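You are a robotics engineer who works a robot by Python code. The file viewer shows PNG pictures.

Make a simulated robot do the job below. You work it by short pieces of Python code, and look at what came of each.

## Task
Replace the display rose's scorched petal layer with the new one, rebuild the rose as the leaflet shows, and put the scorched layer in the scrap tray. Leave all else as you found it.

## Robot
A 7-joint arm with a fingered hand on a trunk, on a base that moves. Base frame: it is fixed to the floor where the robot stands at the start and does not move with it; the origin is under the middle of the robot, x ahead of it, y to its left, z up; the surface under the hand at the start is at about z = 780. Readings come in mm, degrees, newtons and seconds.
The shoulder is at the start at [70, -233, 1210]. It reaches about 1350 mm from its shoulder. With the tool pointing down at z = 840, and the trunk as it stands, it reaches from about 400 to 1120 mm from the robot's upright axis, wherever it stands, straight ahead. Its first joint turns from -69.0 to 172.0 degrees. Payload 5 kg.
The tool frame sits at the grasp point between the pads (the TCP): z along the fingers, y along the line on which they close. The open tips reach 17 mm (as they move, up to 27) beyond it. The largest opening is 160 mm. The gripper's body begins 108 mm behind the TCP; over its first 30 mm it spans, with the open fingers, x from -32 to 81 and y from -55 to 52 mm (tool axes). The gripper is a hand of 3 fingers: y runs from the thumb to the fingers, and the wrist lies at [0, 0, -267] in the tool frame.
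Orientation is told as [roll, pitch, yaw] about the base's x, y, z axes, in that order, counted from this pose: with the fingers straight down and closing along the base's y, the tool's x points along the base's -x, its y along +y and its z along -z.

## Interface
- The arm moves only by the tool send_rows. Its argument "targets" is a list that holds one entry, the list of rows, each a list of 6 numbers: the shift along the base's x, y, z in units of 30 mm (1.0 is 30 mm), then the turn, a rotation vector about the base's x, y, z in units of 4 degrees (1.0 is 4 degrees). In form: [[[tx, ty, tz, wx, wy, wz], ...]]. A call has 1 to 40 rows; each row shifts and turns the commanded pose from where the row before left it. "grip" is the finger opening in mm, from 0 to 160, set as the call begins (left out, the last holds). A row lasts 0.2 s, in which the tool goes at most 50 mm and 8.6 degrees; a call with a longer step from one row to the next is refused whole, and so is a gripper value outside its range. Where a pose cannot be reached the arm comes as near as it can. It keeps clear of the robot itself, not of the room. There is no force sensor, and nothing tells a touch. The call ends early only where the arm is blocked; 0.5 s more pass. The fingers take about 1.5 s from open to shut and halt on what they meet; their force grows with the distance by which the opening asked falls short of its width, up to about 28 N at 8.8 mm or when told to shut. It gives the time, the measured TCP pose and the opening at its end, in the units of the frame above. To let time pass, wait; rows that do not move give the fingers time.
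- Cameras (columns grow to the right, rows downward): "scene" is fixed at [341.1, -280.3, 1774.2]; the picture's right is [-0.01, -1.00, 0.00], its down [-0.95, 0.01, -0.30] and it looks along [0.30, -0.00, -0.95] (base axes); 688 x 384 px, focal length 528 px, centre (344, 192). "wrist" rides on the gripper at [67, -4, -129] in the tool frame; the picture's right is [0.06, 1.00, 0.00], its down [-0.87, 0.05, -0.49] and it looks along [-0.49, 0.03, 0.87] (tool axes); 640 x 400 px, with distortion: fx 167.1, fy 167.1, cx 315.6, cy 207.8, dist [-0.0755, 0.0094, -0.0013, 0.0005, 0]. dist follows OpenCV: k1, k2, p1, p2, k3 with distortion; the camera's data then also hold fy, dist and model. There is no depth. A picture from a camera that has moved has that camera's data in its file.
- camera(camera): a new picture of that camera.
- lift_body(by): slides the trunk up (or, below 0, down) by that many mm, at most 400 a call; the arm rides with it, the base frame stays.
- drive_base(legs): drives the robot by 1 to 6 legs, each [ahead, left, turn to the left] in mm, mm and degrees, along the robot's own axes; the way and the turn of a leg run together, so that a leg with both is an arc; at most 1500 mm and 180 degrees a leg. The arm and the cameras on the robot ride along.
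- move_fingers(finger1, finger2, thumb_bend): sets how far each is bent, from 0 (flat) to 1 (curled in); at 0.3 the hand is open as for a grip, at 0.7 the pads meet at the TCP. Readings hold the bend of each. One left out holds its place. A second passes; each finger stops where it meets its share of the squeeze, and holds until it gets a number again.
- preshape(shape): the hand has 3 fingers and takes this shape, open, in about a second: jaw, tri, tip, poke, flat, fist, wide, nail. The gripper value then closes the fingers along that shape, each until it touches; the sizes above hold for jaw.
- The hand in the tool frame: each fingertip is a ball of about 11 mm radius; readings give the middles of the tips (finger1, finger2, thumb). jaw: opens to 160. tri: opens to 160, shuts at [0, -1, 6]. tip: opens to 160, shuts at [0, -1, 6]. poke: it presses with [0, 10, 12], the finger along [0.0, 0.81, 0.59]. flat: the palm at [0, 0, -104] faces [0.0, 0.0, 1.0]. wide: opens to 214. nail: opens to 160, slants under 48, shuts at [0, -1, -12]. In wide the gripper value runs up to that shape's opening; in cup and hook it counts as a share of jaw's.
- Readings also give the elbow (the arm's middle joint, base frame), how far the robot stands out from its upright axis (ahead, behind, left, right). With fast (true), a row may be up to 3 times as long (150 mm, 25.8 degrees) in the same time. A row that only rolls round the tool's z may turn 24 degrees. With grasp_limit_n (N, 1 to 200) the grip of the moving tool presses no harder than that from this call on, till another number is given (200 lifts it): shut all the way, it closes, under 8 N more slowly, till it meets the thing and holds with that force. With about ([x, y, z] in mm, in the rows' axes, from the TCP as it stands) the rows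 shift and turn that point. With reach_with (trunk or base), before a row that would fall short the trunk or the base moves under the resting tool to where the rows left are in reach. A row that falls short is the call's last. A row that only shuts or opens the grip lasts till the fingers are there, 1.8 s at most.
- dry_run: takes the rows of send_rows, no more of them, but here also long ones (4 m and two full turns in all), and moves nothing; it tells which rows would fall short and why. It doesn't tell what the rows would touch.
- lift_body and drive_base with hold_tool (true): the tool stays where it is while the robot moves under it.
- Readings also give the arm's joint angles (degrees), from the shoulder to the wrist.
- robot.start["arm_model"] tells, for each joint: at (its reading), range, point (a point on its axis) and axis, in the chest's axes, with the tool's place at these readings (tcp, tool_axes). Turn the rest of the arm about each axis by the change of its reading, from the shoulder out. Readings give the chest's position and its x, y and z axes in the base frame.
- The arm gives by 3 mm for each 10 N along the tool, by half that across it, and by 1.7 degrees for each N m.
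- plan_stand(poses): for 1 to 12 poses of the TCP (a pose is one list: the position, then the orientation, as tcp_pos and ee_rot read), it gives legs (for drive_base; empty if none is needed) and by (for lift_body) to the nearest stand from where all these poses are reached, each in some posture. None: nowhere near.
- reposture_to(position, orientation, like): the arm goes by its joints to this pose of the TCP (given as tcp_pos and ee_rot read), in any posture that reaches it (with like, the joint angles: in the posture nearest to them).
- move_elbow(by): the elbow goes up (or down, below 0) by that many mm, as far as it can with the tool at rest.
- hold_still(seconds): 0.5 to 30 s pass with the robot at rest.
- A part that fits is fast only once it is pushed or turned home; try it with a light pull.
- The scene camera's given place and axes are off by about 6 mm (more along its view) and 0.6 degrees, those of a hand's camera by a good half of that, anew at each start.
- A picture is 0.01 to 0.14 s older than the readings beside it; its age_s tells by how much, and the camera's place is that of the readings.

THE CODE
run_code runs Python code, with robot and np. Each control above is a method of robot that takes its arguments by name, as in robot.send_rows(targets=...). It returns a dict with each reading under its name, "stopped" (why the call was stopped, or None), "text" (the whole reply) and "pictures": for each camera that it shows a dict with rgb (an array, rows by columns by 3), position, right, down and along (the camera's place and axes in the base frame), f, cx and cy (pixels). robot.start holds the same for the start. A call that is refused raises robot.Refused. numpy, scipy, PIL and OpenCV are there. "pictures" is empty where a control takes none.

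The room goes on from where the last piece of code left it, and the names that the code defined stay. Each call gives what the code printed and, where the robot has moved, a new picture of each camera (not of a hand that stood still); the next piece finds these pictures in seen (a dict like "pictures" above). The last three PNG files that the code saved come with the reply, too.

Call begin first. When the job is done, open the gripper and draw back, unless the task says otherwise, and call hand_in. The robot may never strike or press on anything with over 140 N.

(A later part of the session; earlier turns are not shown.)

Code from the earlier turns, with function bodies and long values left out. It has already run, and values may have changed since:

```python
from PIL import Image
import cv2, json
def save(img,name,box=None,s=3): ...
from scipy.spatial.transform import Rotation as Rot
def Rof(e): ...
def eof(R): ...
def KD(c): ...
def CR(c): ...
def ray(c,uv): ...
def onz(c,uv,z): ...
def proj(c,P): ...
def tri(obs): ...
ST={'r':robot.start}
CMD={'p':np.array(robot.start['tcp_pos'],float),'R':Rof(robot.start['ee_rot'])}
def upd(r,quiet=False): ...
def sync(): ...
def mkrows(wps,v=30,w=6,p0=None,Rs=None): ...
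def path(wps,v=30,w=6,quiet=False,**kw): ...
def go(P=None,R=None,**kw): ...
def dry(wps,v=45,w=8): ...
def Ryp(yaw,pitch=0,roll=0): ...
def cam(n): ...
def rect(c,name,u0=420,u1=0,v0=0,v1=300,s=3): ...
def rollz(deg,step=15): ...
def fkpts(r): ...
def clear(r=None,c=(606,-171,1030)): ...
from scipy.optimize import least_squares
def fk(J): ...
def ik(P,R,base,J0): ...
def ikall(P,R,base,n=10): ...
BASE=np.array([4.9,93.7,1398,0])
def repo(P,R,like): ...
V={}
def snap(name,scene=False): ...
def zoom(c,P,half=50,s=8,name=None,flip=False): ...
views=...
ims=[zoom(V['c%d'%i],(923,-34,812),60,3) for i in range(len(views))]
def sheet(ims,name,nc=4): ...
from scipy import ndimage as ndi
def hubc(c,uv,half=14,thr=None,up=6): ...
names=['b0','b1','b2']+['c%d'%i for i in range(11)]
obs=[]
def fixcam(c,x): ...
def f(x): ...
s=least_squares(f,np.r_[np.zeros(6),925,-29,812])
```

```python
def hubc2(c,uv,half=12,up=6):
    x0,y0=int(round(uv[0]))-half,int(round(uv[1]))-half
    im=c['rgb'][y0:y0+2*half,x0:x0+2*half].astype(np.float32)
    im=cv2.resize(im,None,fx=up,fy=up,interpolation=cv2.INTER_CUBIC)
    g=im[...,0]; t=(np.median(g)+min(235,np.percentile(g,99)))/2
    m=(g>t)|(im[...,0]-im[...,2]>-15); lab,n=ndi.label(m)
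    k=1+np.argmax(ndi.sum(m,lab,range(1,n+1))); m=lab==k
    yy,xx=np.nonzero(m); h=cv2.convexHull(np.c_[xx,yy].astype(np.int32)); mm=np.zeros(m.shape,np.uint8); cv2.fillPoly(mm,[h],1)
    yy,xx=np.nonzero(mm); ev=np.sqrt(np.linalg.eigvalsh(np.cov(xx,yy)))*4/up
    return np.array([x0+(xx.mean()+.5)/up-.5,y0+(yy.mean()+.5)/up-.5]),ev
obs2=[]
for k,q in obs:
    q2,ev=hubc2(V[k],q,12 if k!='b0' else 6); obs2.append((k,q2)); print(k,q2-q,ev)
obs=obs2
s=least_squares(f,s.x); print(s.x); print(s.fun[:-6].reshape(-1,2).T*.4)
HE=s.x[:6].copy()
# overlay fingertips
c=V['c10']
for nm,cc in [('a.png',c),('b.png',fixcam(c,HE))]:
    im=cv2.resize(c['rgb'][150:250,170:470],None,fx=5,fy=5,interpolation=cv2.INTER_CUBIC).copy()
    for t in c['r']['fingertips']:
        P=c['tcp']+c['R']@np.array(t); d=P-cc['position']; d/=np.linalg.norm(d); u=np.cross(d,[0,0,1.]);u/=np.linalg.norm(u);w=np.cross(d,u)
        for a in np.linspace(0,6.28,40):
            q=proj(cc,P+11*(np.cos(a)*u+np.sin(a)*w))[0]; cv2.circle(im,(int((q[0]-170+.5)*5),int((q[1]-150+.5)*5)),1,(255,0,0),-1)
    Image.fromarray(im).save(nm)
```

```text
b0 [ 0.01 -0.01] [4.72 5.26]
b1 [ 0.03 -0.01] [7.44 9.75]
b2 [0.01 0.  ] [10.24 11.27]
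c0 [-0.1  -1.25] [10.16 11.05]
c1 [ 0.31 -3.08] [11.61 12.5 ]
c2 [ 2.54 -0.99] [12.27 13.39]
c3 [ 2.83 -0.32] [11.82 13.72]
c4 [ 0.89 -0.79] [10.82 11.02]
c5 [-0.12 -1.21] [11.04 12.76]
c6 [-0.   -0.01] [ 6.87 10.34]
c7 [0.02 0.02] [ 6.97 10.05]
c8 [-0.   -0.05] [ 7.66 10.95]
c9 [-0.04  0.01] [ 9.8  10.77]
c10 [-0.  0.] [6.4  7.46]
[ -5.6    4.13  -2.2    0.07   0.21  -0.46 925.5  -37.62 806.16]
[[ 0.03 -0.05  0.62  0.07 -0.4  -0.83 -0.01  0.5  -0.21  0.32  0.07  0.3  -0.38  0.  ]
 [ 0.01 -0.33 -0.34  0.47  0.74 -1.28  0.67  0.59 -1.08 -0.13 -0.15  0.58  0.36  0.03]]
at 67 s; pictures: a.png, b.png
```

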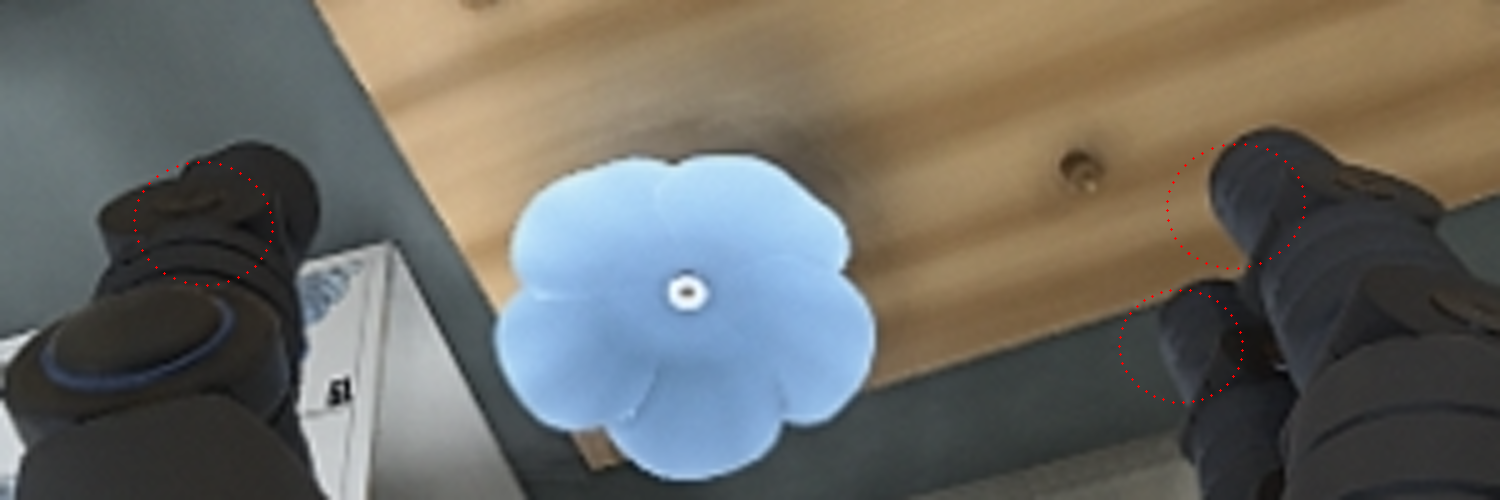

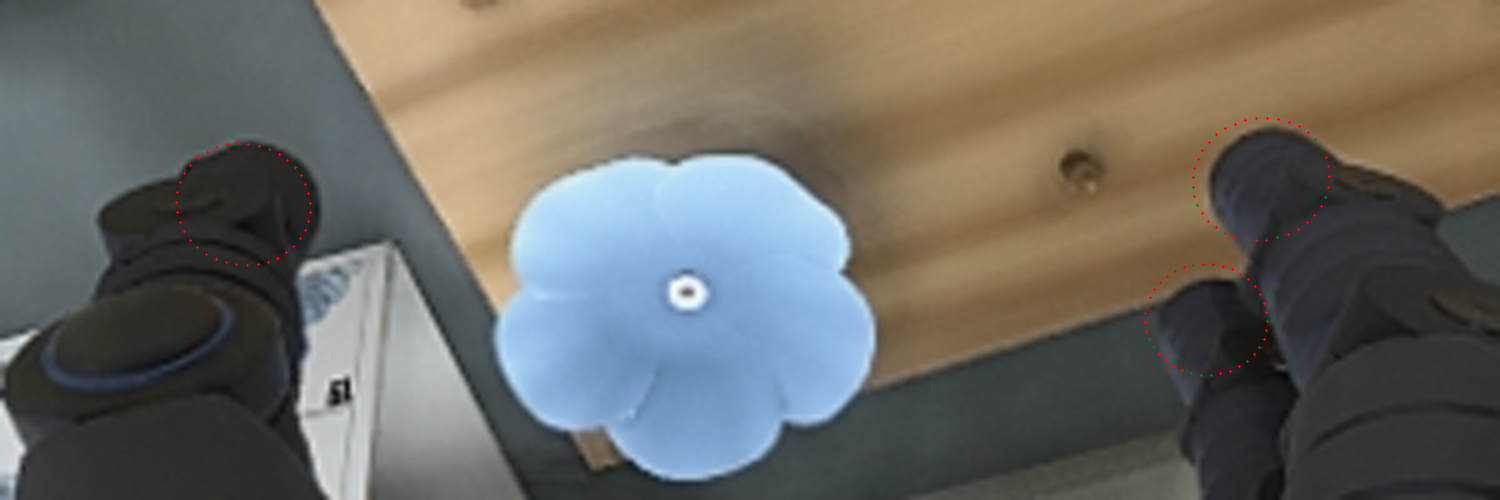

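```python
def snap(name,scene=False):
    c0=cam('wrist'); c0['tcp']=np.array(ST['r']['tcp_pos'],float); c0['R']=Rof(ST['r']['ee_rot']); c0['r']=ST['r']; c0['cmd']=CMD['p'].copy(); c0['Rcmd']=CMD['R'].copy(); RAW[name]=c0
    V[name]=fixcam(c0,HE)
    if scene: VS[name]=cam('scene')
    return V[name]
RAW=dict(V);VS={}
for k in RAW: V[k]=fixcam(RAW[k],HE)
go((860,40,1130),Ryp(0))
go((672,-171,1110),Ryp(0)); snap('r0')
go((606,-171,1100),Ryp(0)); snap('r1',True)
go((606,-171,1130),Ryp(90),w=8); go((606,-171,1100)); snap('r2',True)
dry([((606,-290,1130),Ryp(90,-30)),((606,-290,1055),Ryp(90,-60))])
sheet([zoom(V[k],(606,-171,1040),75,4) for k in ['r0','r1','r2']],'a.png',3)
```

```text
t 68.4 tcp [859.7, 39.6, 1131.1] rot [0.0, -0.1, 0.1] open 160.0 stop None J [118.4, 15.3, -126.8, 87.6, -62.3, 28.0, 70.2]
t 70.8 tcp [672.9, -172.0, 1110.7] rot [0.1, -0.2, -0.1] open 160.0 stop None J [125.2, 43.1, -128.9, 118.8, -66.5, 15.2, 70.3]
t 71.9 tcp [606.4, -173.3, 1100.4] rot [0.0, -0.1, 0.0] open 160.0 stop None J [126.0, 46.5, -128.7, 127.7, -66.9, 12.1, 75.4]
t 74.6 tcp [606.0, -172.2, 1131.0] rot [-0.2, 0.2, 90.3] open 160.0 stop None J [128.5, 46.4, -127.7, 127.8, -68.5, 14.8, -14.8]
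t 75.4 tcp [603.7, -172.7, 1101.3] rot [-0.3, 0.3, 90.0] open 160.0 stop None J [126.0, 46.2, -128.7, 127.9, -67.0, 11.9, -14.4]
  ERR [-2.3 -1.7  1.3]
every row is in reach
fingertips at the last pose, as now bent (base frame): [[516.0, -293.0, 1039.0], [516.0, -278.0, 1065.0], [698.0, -287.0, 1053.0]]
at 75 s; pictures: scene, wrist, a.png
```

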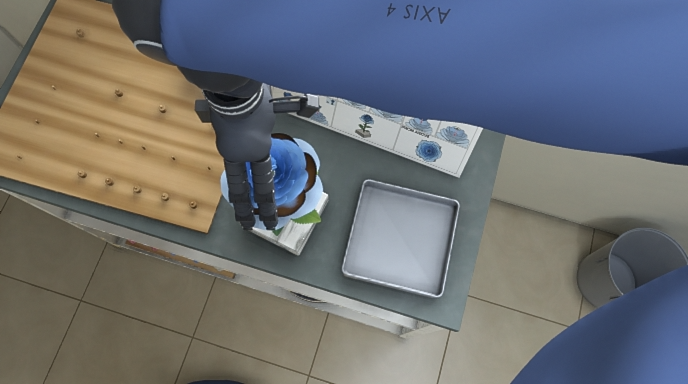

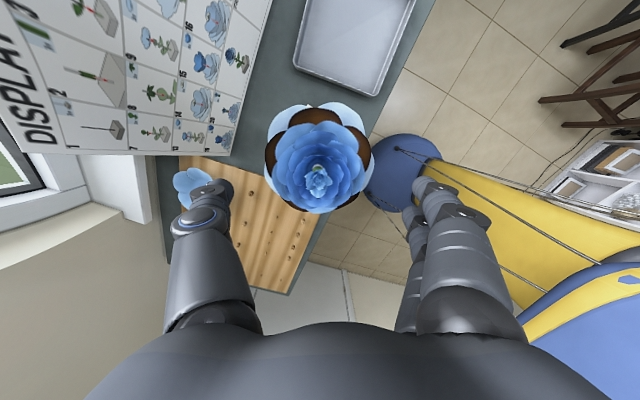

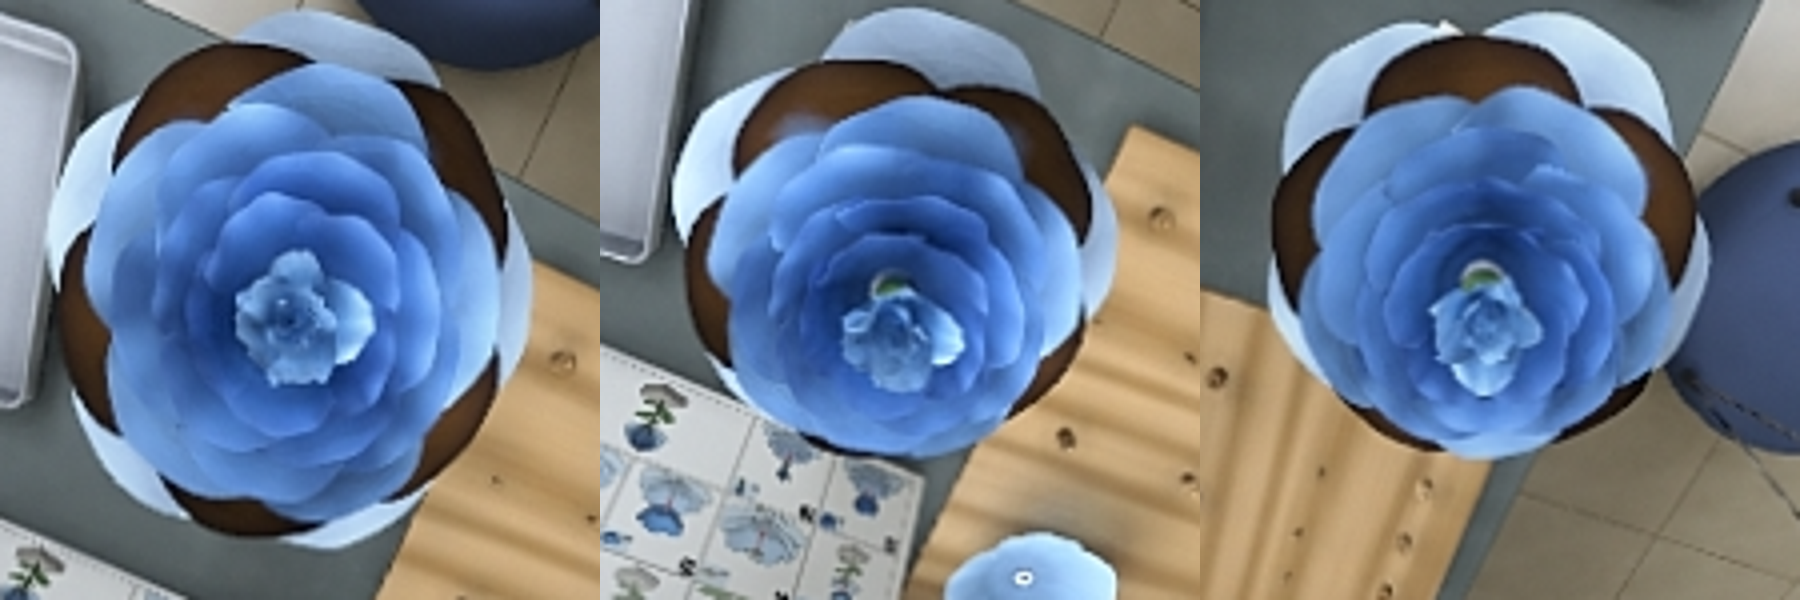

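```python
path([((606,-190,1130),Ryp(90,0)),((606,-270,1110),Ryp(90,-40))]); snap('r3')
go((606,-285,1060),Ryp(90,-60)); snap('r4')
go((606,-290,1015),Ryp(90,-70)); snap('r5');print(clear(),fkpts(ST['r']))
sheet([zoom(V[k],(606,-171,1035),70,5).rotate(180) for k in ['r3','r4','r5']],'a.png',2)
```

```text
t 77.8 tcp [604.9, -270.3, 1111.1] rot [0.2, -40.1, 90.1] open 160.0 stop None J [118.1, 78.5, -121.8, 116.7, -56.7, 33.5, -44.5]
t 79.2 tcp [605.6, -286.1, 1060.9] rot [0.4, -60.0, 89.9] open 160.0 stop None J [106.5, 81.9, -124.1, 108.9, -38.6, 48.2, -49.8]
t 80.0 tcp [606.2, -289.6, 1015.2] rot [0.9, -69.7, 89.2] open 160.0 stop None J [96.4, 80.2, -124.9, 103.6, -23.5, 56.5, -48.5]
[642, 427, 374, 320, 115] [[  71.31  -47.64 1399.18]
 [  71.09 -135.65 1399.06]
 [  99.19 -301.74 1402.07]
 [ 197.58 -684.01 1390.95]
 [ 552.1  -563.44 1188.14]
 [ 603.87 -535.34 1114.64]
 [ 603.7  -483.83 1095.35]
 [ 603.3  -285.58 1021.04]]
at 80 s; pictures: scene, wrist, a.png
```

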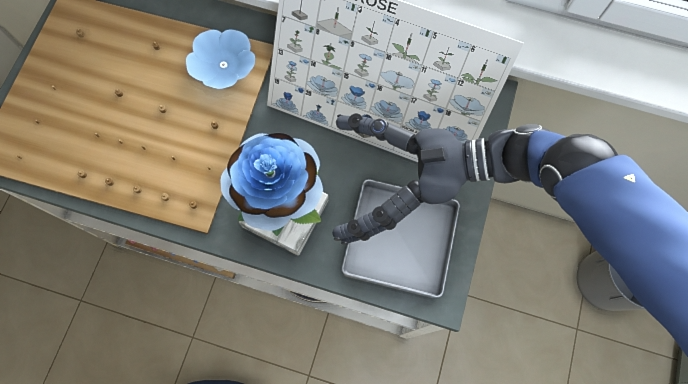

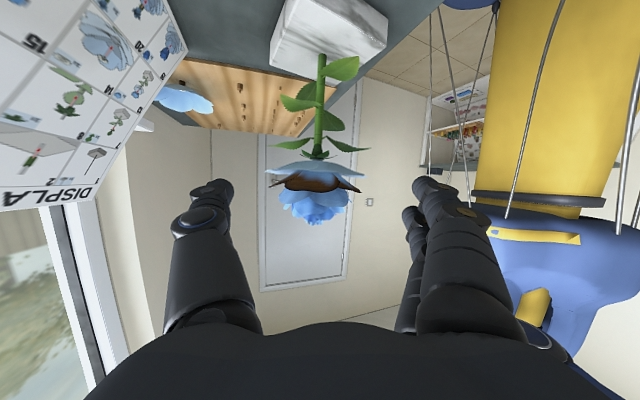

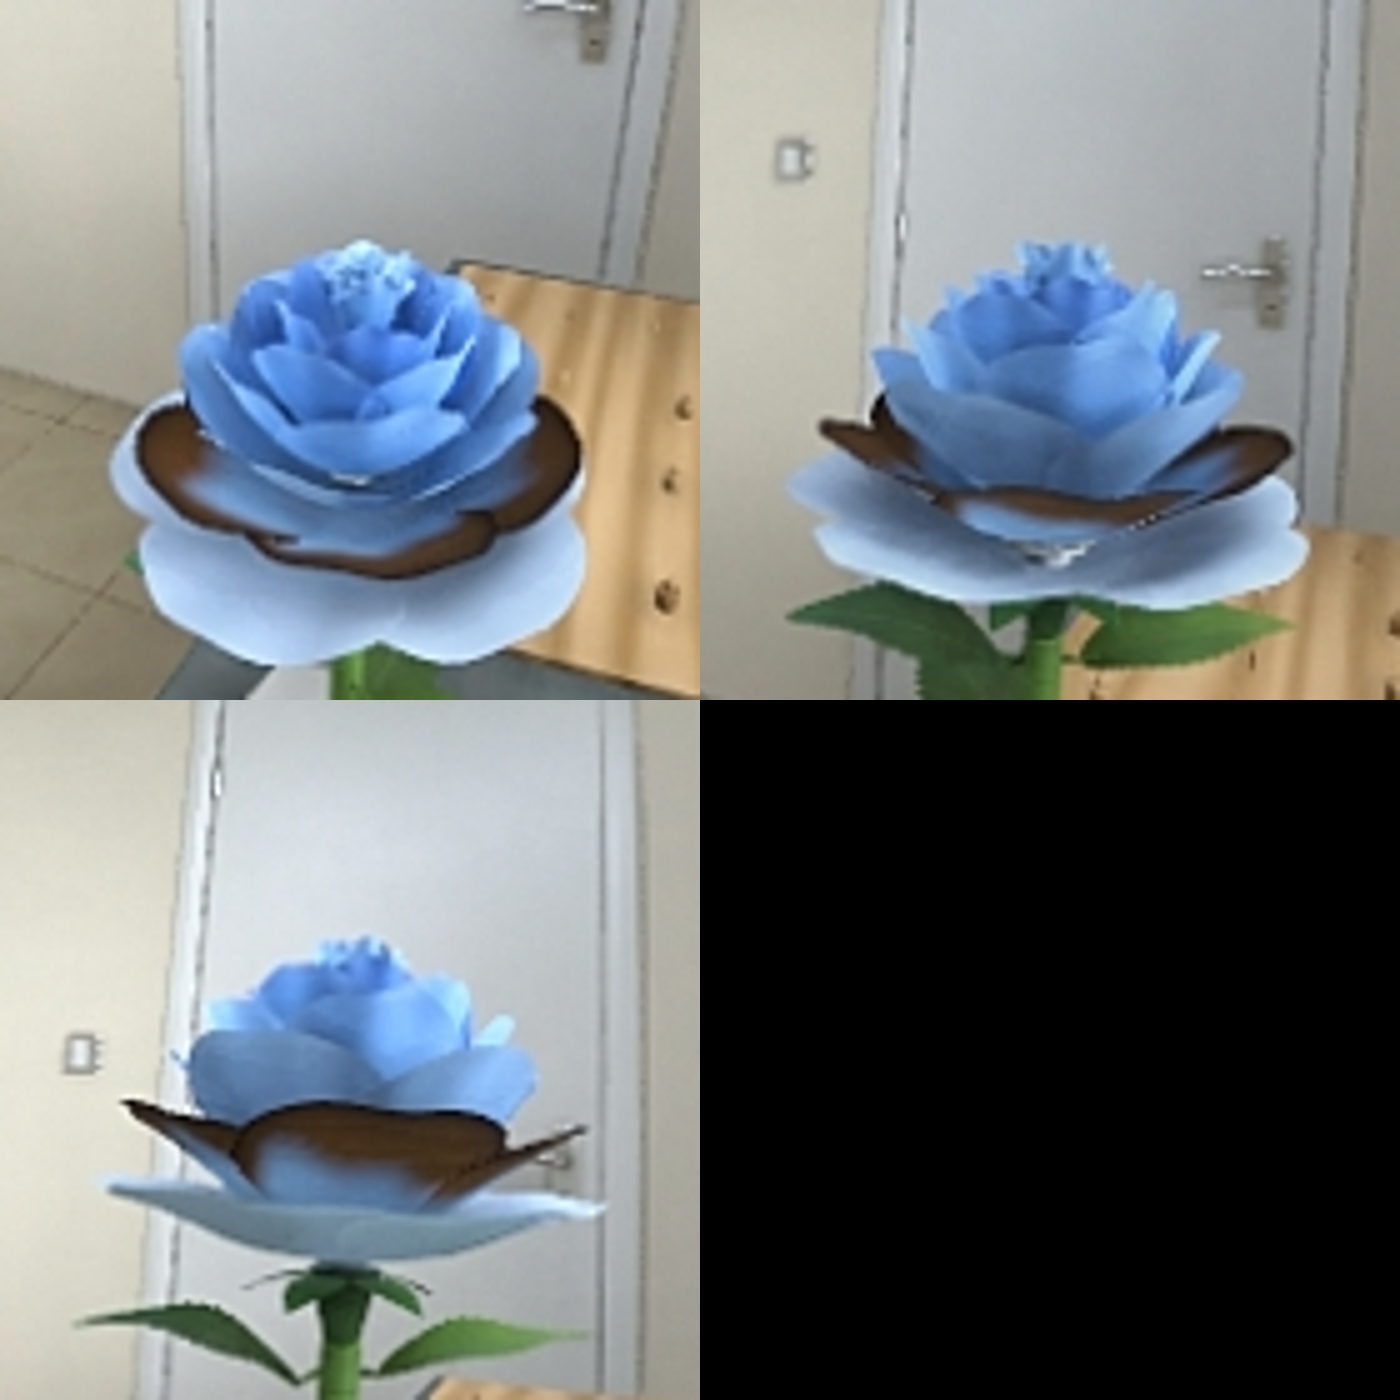

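```python
C0=np.array([606,-171,0.])
def sidepose(yaw,d,z,pitch=-60):
    u=np.array([np.cos(np.radians(yaw)),np.sin(np.radians(yaw)),0]); return C0-u*d+[0,0,z],Ryp(yaw,pitch)
def rectv(c,Cc,name=None,hw=80,z0=975,z1=1095,s=8,grid=True):
    d=np.array(Cc[:2])-c['position'][:2]; d/=np.linalg.norm(d); rt=np.array([d[1],-d[0],0])
    U,Z=np.meshgrid(np.arange(-hw,hw,1/s),np.arange(z1,z0,-1/s))
    P=np.array([Cc[0],Cc[1],0])+U[...,None]*rt+Z[...,None]*np.array([0,0,1.])
    uv=proj(c,P.reshape(-1,3)).reshape(*U.shape,2).astype(np.float32)
    im=cv2.remap(c['rgb'],uv[...,0],uv[...,1],cv2.INTER_CUBIC).copy()
    if grid:
        for z in range(int(np.ceil(z0/10))*10,int(z1),10):
            y=int((z1-z)*s); cv2.putText(im,str(z),(2,y+4),0,0.45,(255,0,0),1)
            for u in range(-int(hw//10)*10,int(hw),10): cv2.circle(im,(int((u+hw)*s),y),2 if u==0 else 1,(255,0,0),-1)
    print('cam',c['position'],'right',rt)
    im=Image.fromarray(im)
    if name: im.save(name)
    return im
go(*sidepose(90,115,1068))
go(*sidepose(90,45,1068)); snap('s90')
go(*sidepose(130,45,1068)); snap('s130')
go(*sidepose(90,45,1068))
go(*sidepose(50,45,1068)); snap('s50')
rectv(V['s90'],C0,'a.png');rectv(V['s130'],C0,'b.png');rectv(V['s50'],C0,'c.png')
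```

```text
t 80.9 tcp [605.5, -286.0, 1067.5] rot [0.3, -60.0, 89.5] open 160.0 stop None J [105.2, 82.5, -121.2, 109.1, -40.0, 48.3, -49.4]
t 81.9 tcp [607.5, -214.8, 1069.3] rot [0.7, -59.9, 89.6] open 160.0 stop None J [99.8, 79.5, -117.3, 114.0, -33.7, 42.2, -42.8]
t 84.2 tcp [635.3, -206.4, 1067.9] rot [-0.4, -60.0, 130.5] open 160.0 stop None J [105.9, 51.4, -128.4, 92.1, -65.4, 68.5, -92.1]
t 86.8 tcp [606.1, -216.7, 1069.1] rot [-0.3, -59.8, 90.2] open 160.0 stop None J [90.7, 80.4, -106.5, 114.2, -36.7, 41.5, -44.1]
t 89.2 tcp [577.6, -206.9, 1067.6] rot [0.5, -59.9, 49.6] open 160.0 stop None J [83.0, 94.1, -107.4, 136.2, -14.2, 0.4, -20.1]
cam [ 617.66 -362.28 1080.22] right [1.   0.06 0.  ]
cam [ 737.82 -310.13 1078.27] right [0.73 0.69 0.  ]
cam [ 490.42 -324.61 1078.44] right [ 0.8 -0.6  0. ]
at 89 s; pictures: scene, wrist, a.png, b.png, c.png
```

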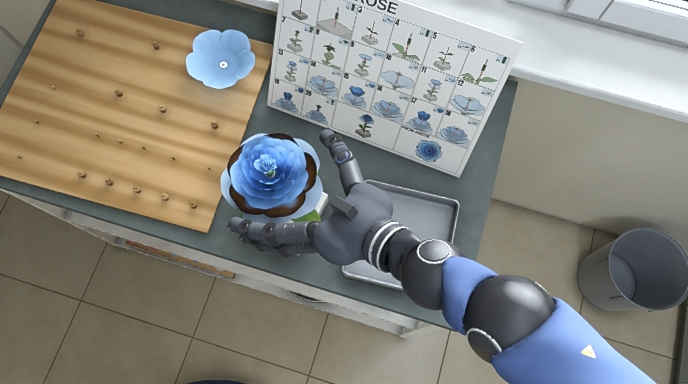

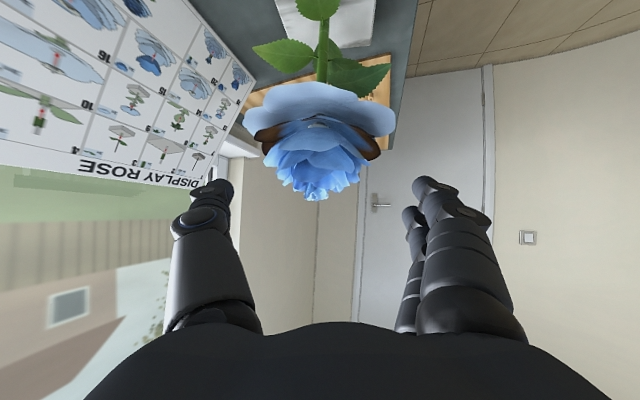

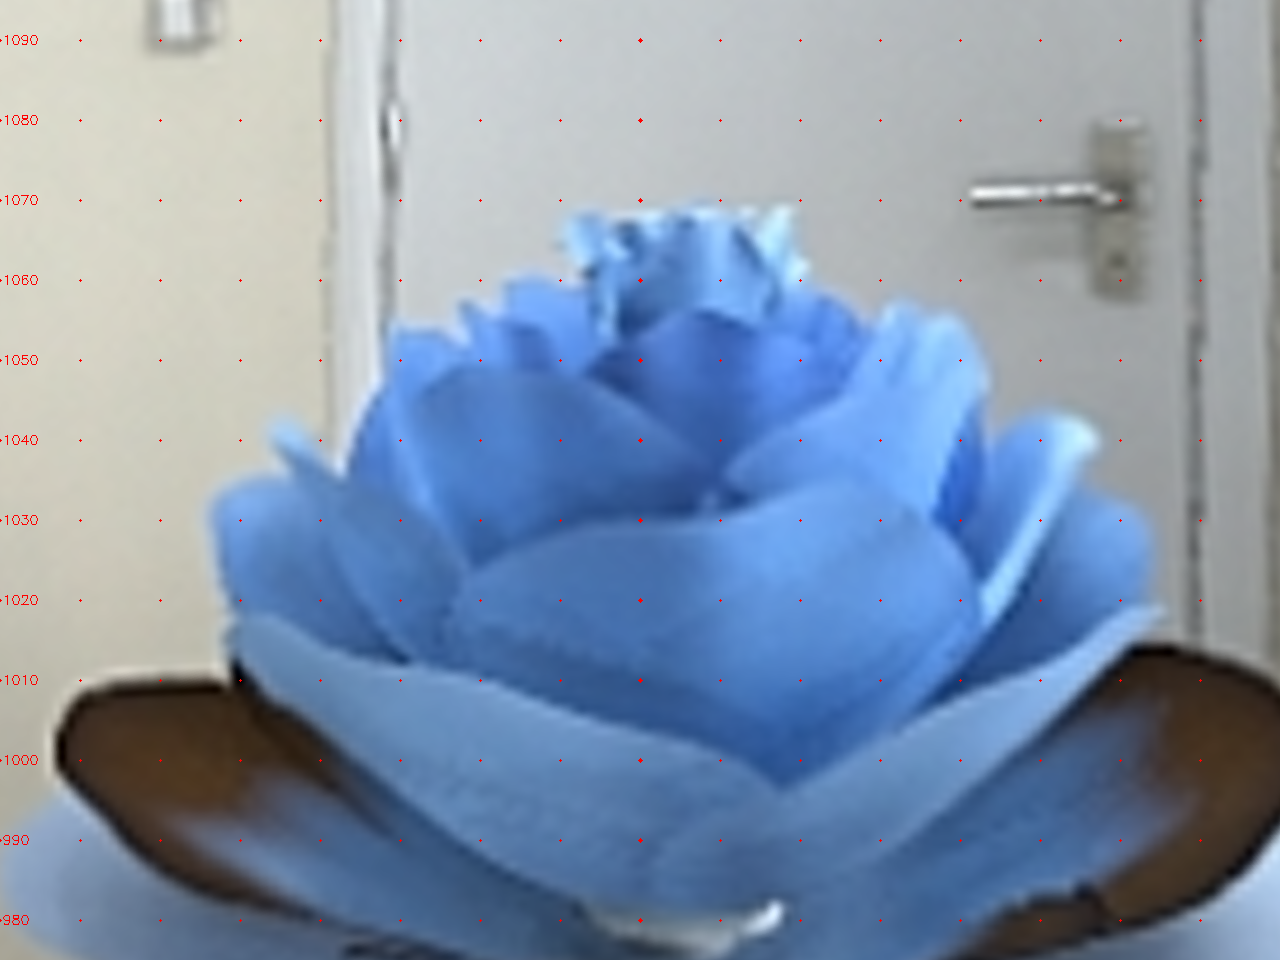

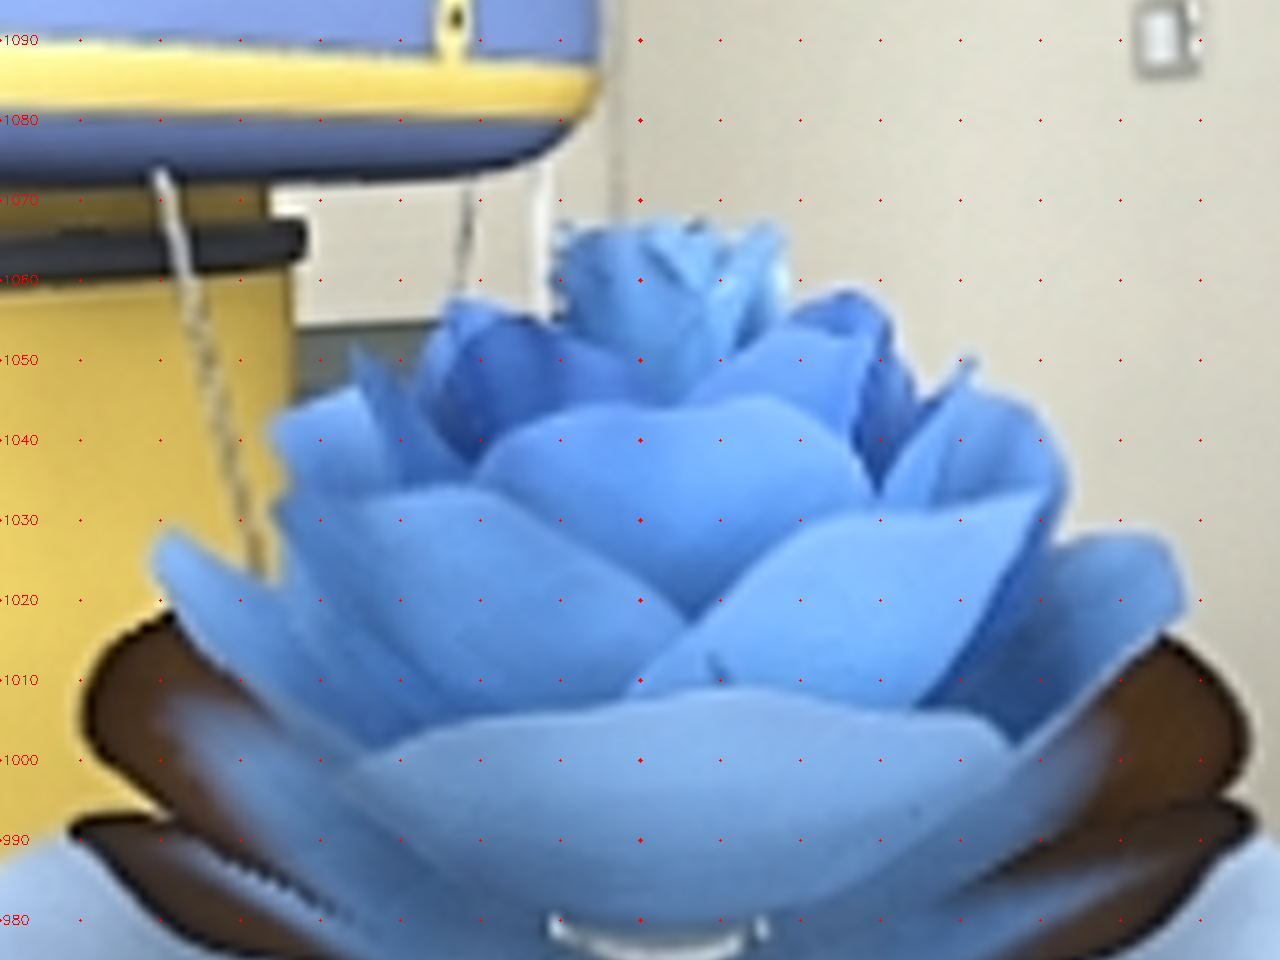

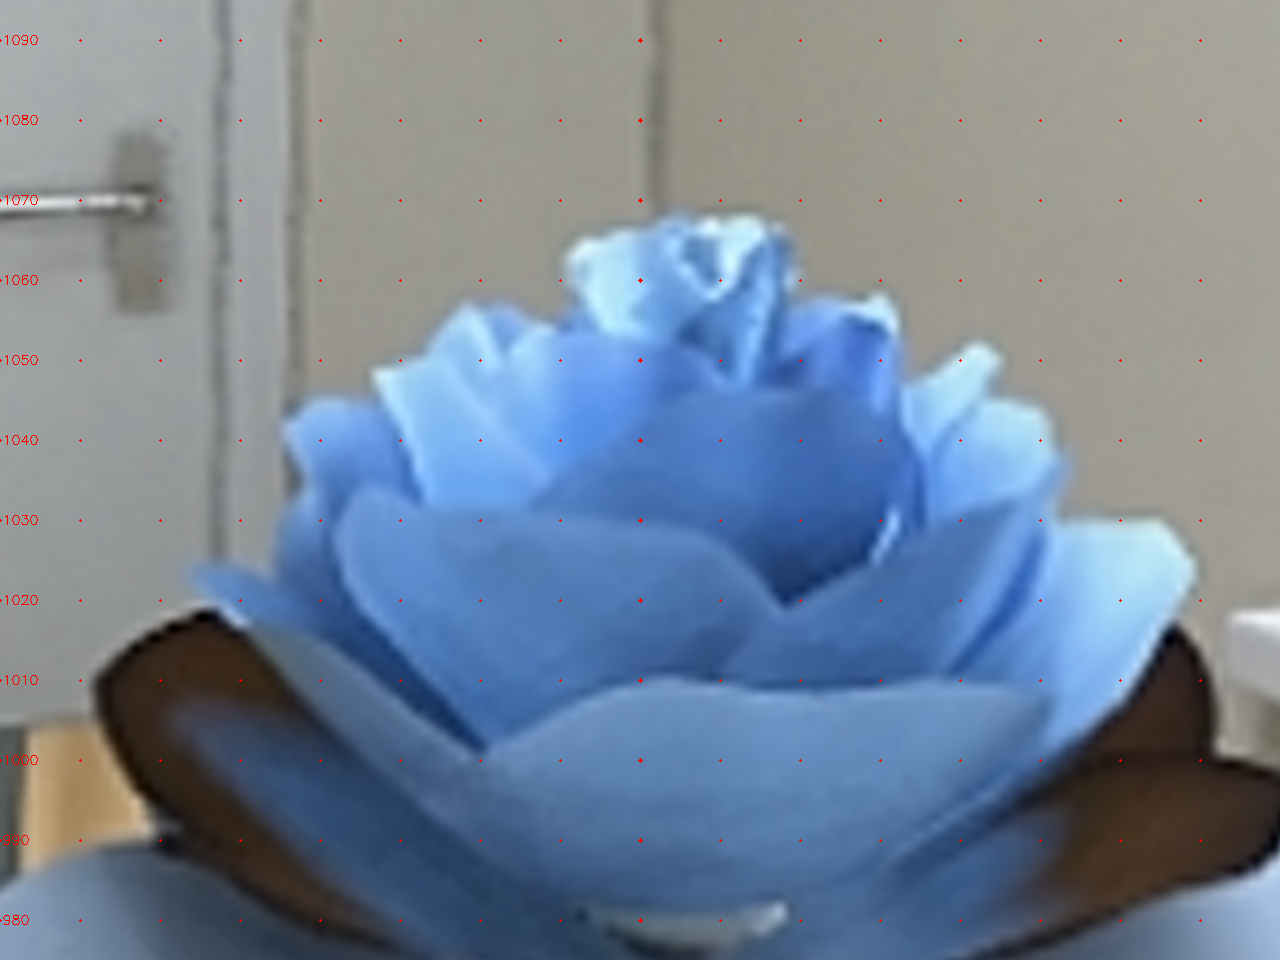

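```python
go(*sidepose(50,120,1150))
go((560,-250,1330),Ryp(90,-72))
ims=[]
for sh in ['jaw','tri','tip','nail']:
    upd(robot.preshape(shape=sh),True)
    for g in [100,50,26,0]:
        r=go(grip=g,quiet=True); r=upd(robot.hold_still(seconds=0.8),True)
        print(sh,g,r['opening'],r['bend'],r['fingertips'])
        c=snap('h_%s_%d'%(sh,g),True)
        ims.append(zoom(VS['h_%s_%d'%(sh,g)],CMD['p']-CMD['R'][:,2]*40,90,2))
sheet(ims,'a.png',4)
sheet([zoom(V['h_%s_%d'%(sh,g)],(320,205),90,2) for sh in ['jaw','tri','tip','nail'] for g in [100,50,26,0]],'b.png',4)
```

```text
t 90.5 tcp [531.2, -264.3, 1150.7] rot [0.5, -59.9, 49.6] open 160.0 stop None J [85.8, 106.5, -94.6, 139.7, -26.2, 11.8, -14.0]
  ERR [ 2.33 -1.37  0.7 ]
t 93.1 tcp [560.3, -250.6, 1329.8] rot [-0.1, -71.9, 90.2] open 160.0 stop None J [90.2, 91.1, -80.6, 119.0, -37.9, 59.8, -24.0]
jaw 100 99.0 [0.45, 0.45, 0.45] [[14.3, 60.0, 5.9], [-15.0, 60.0, 6.8], [0.6, -62.0, 4.2]]
jaw 50 48.6 [0.58, 0.58, 0.58] [[15.2, 34.8, 7.8], [-14.8, 35.3, 7.0], [-0.4, -37.3, 5.5]]
jaw 26 25.5 [0.63, 0.63, 0.64] [[14.9, 24.0, 6.0], [-15.6, 23.0, 6.8], [-0.4, -25.1, 4.4]]
jaw 0 0.0 [0.72, 0.72, 0.71] [[15.2, 3.8, 3.5], [-15.4, 4.3, 4.9], [-0.4, -3.6, 2.0]]
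tri 100 98.2 [0.45, 0.45, 0.46] [[15.1, 59.6, 5.4], [-15.9, 60.4, 5.7], [-0.2, -62.9, 4.8]]
tri 50 49.4 [0.58, 0.58, 0.58] [[15.5, 35.0, 5.2], [-15.3, 35.5, 6.8], [0.1, -36.7, 5.6]]
tri 26 25.7 [0.64, 0.64, 0.63] [[14.8, 23.4, 6.6], [-15.5, 22.7, 7.2], [-0.2, -24.8, 4.9]]
tri 0 0.1 [0.72, 0.73, 0.71] [[15.2, 4.5, 4.6], [-14.7, 4.3, 3.7], [0.2, -3.3, 2.3]]
tip 100 100.7 [0.45, 0.45, 0.45] [[15.3, 59.4, 6.4], [-15.5, 59.7, 7.7], [0.1, -62.8, 4.9]]
tip 50 50.9 [0.58, 0.58, 0.57] [[15.4, 36.1, 5.5], [-15.3, 35.0, 6.0], [-0.4, -37.3, 5.5]]
tip 26 26.3 [0.63, 0.64, 0.63] [[14.6, 24.4, 5.5], [-15.0, 23.0, 5.3], [-0.4, -25.0, 5.0]]
tip 0 0.0 [0.72, 0.72, 0.7] [[15.4, 3.7, 5.5], [-14.7, 5.5, 4.1], [0.4, -4.2, 2.9]]
nail 100 97.9 [0.45, 0.45, 0.46] [[14.8, 59.7, 5.9], [-15.1, 60.1, 5.2], [0.4, -60.6, 4.8]]
nail 50 50.0 [0.61, 0.61, 0.45] [[14.6, 36.2, -11.3], [-15.7, 34.5, -9.7], [0.3, -37.0, -10.5]]
nail 26 24.7 [0.69, 0.69, 0.54] [[14.8, 22.9, -11.5], [-15.2, 22.8, -11.7], [0.4, -26.2, -12.9]]
nail 0 0.1 [0.77, 0.77, 0.86] [[14.8, 2.5, -12.7], [-15.0, 2.8, -14.5], [0.2, -6.3, -16.3]]
at 135 s; pictures: scene, wrist, a.png, b.png
```

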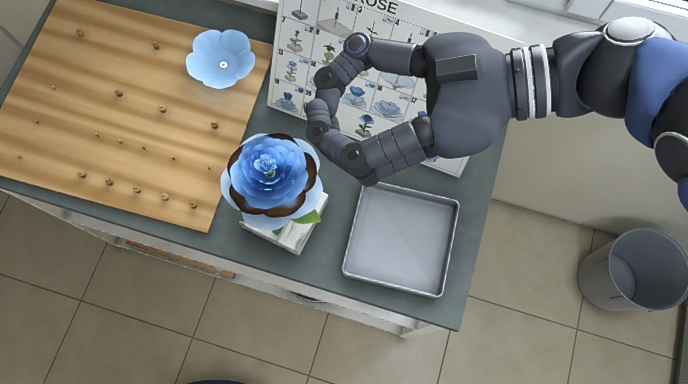

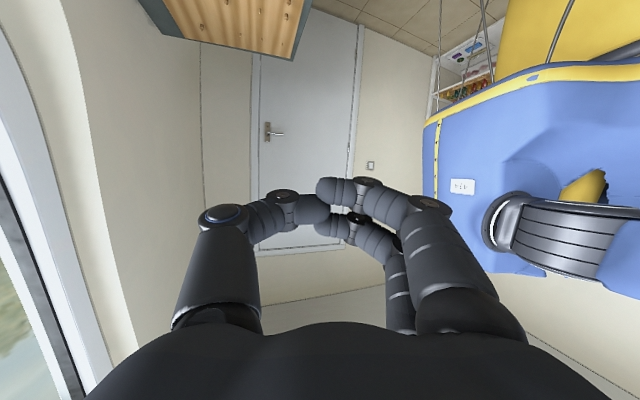

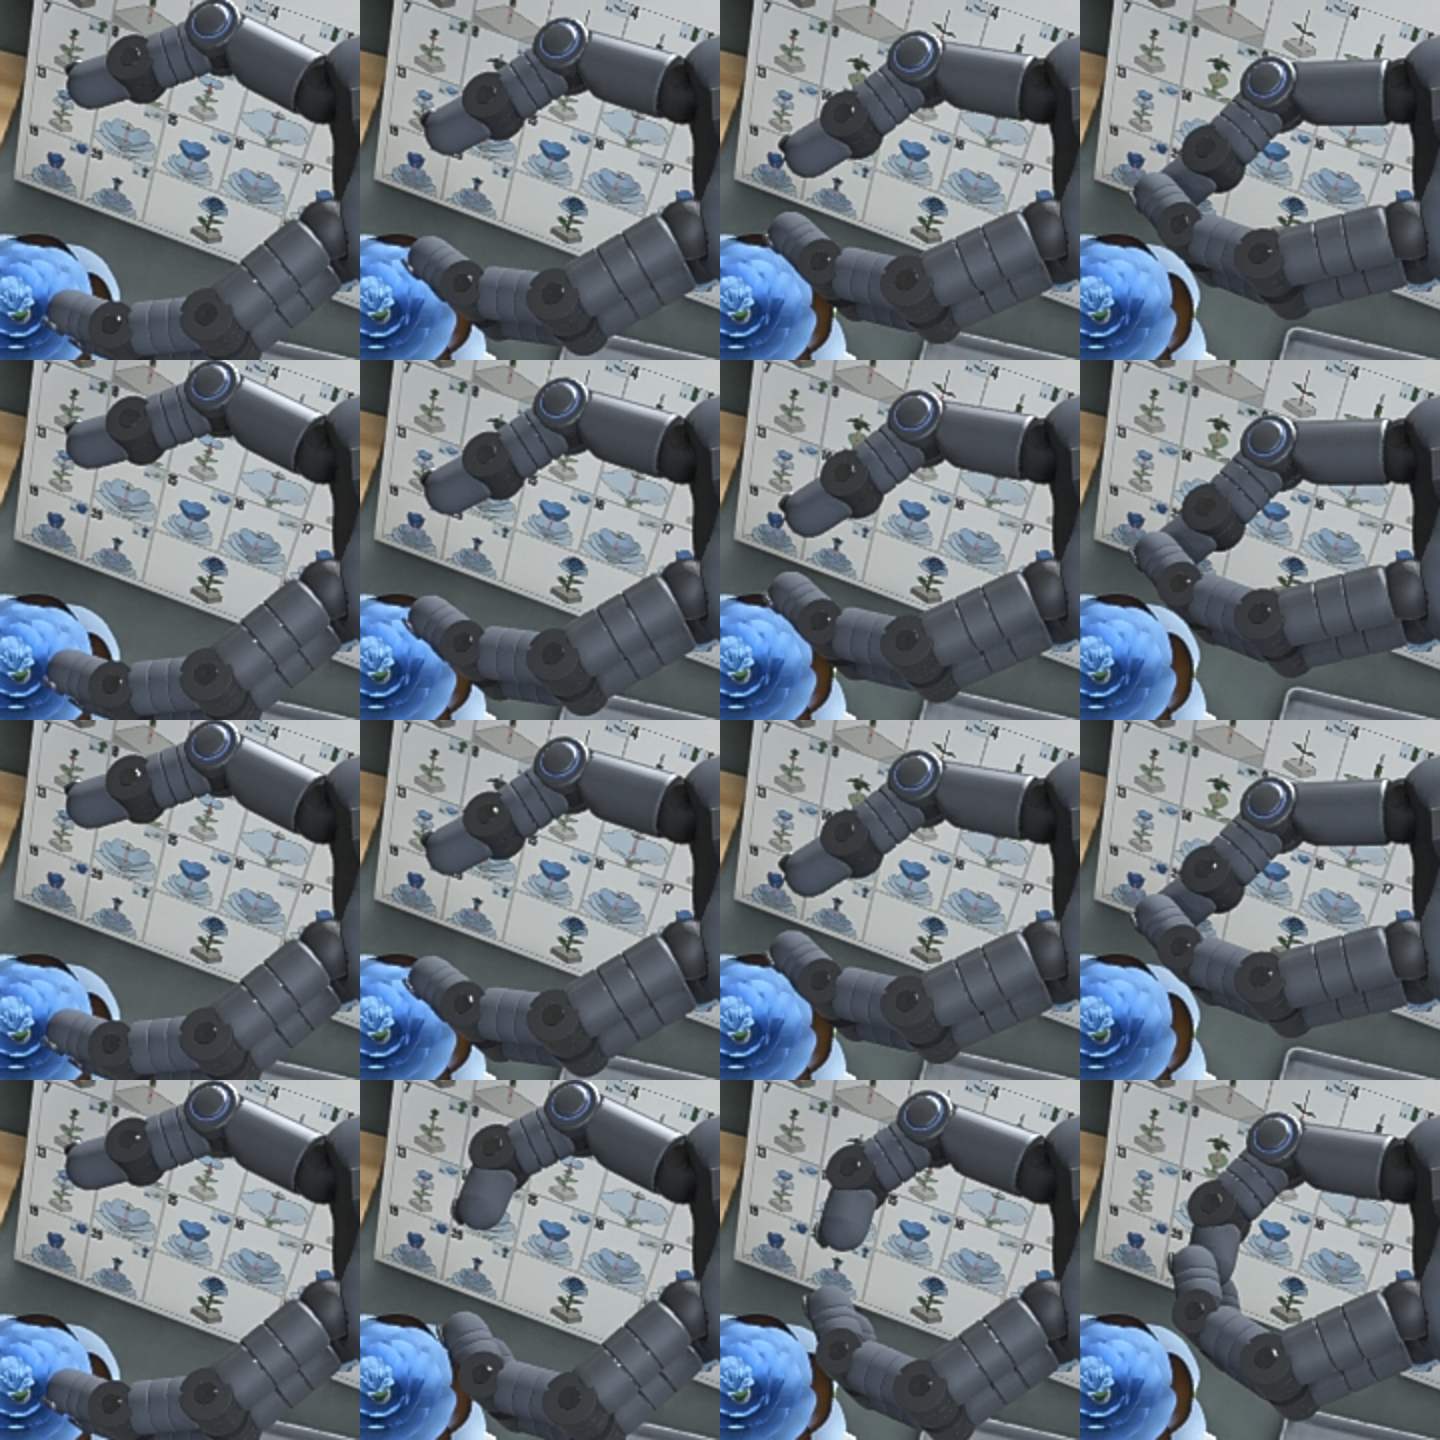

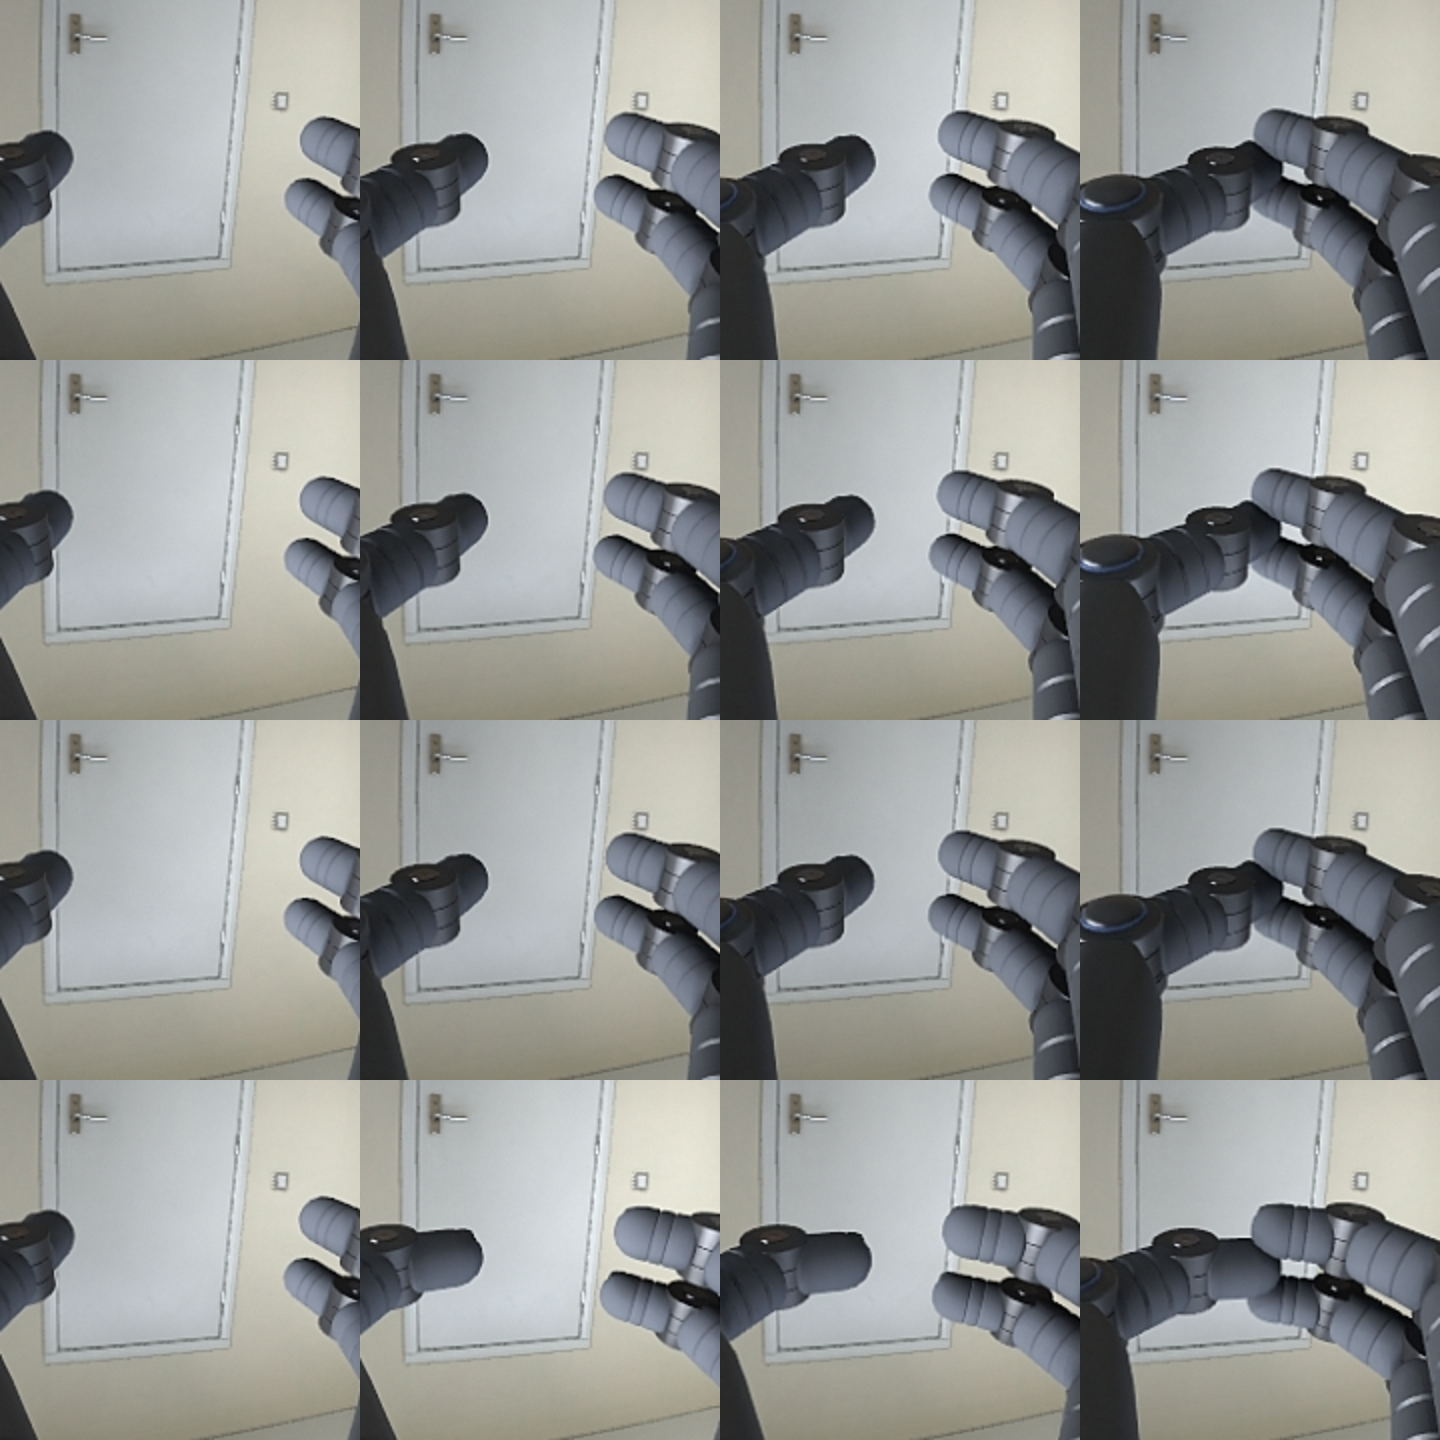

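```python
upd(robot.preshape(shape='jaw'),True); go(grip=160,quiet=True)
def clr(P,R,c=(611,-173,1030)):
    J,e,m,q=ik(P,R,BASE,ST['r']['joint angles']); c=np.array(c,float); out=[]
    for a,b in zip(q[2:-1],q[3:]):
        t=np.clip(np.dot(c-a,b-a)/np.dot(b-a,b-a),0,1); out.append(round(float(np.linalg.norm(a+t*(b-a)-c))))
    print('J',J.round(),'err',round(e),'margin',round(m),'clear',out,'elbow',q[3].round())
ok=repo((700,-200,1230),Ryp(0,0),[130,45,-126,115,-70,22,70])
clr((950,180,845),Ryp(0,-55)); clr((920,180,845),Ryp(-30,-55)); clr((870,230,845),Ryp(60,-55))
```

```text
t 142.5 tcp [699.0, -201.0, 1229.5] rot [0.2, 0.1, 0.0] open 159.7 stop None J [135.2, 42.8, -129.2, 112.8, -72.5, 26.7, 62.9]
[390.4, -490.9, 1682.6]
J [ 41.  15. -68.  87.  18. -66. -38.] err 0 margin 38 clear [186, 109, 296, 374, 395] elbow [ 445. -249.  995.]
J [  84.  -10. -126.   68.  -80.  -43.  121.] err 0 margin 4 clear [334, 333, 479, 472, 471] elbow [ 614.   -6. 1319.]
J [ 45.  27. -63.  89. -34. -16. -36.] err 0 margin 50 clear [244, 14, 183, 263, 312] elbow [ 452. -357. 1051.]
at 142 s; pictures: scene, wrist
```

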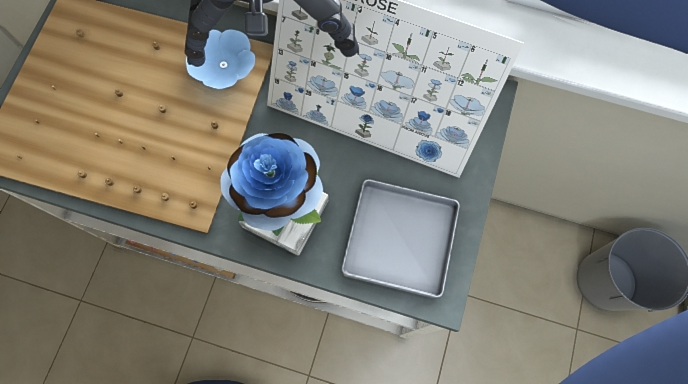

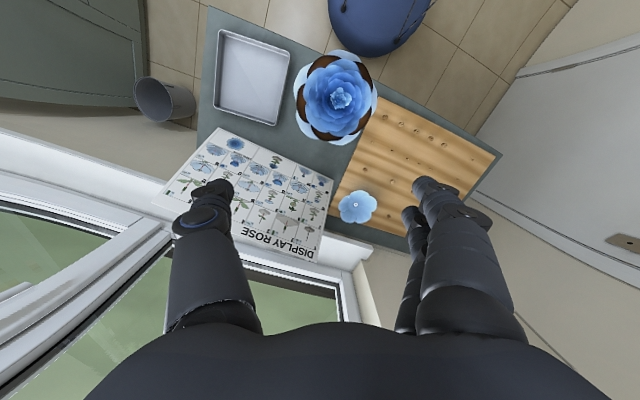

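```python
ROD=np.array([611,-172.7,0.])
def gg(P,R=None,n=4,lim=240,**kw):
    P0=CMD['p'].copy();Ra=CMD['R'].copy(); R=Ra if R is None else R; rv=Rot.from_matrix(R@Ra.T).as_rotvec()
    for i in range(1,n+1):
        go(P0+(np.array(P)-P0)*i/n,Rot.from_rotvec(rv*i/n).as_matrix()@Ra,quiet=True,**kw)
        cl=clear()
        if min(cl[:2])<lim: print('CLOSE',cl); raise RuntimeError('close')
    upd(ST['r']); print(cl)
go((800,150,1130),Ryp(0))
gg((850,170,860),Ryp(-20,0),2); snap('p0')
gg((905,170,850),Ryp(-30,-45),4); snap('p1')
save(np.rot90(V['p1']['rgb'],2),'a.png',None,2)
```

```text
t 146.0 tcp [800.9, 150.6, 1129.0] rot [0.1, 0.1, 0.1] open 159.7 stop None J [116.7, 9.9, -120.0, 91.4, -64.3, 25.5, 80.2]
t 149.6 tcp [848.4, 169.1, 859.2] rot [0.1, 0.0, -20.0] open 159.7 stop None J [95.4, 3.6, -125.1, 74.7, -57.3, 13.7, 93.4]
[404, 372, 432, 422, 420]
t 153.4 tcp [905.8, 170.0, 850.5] rot [0.1, -45.1, -30.2] open 159.7 stop None J [91.7, -8.6, -130.4, 76.0, -72.6, -29.2, 121.7]
[387, 377, 460, 453, 453]
at 153 s; pictures: scene, wrist, a.png
```

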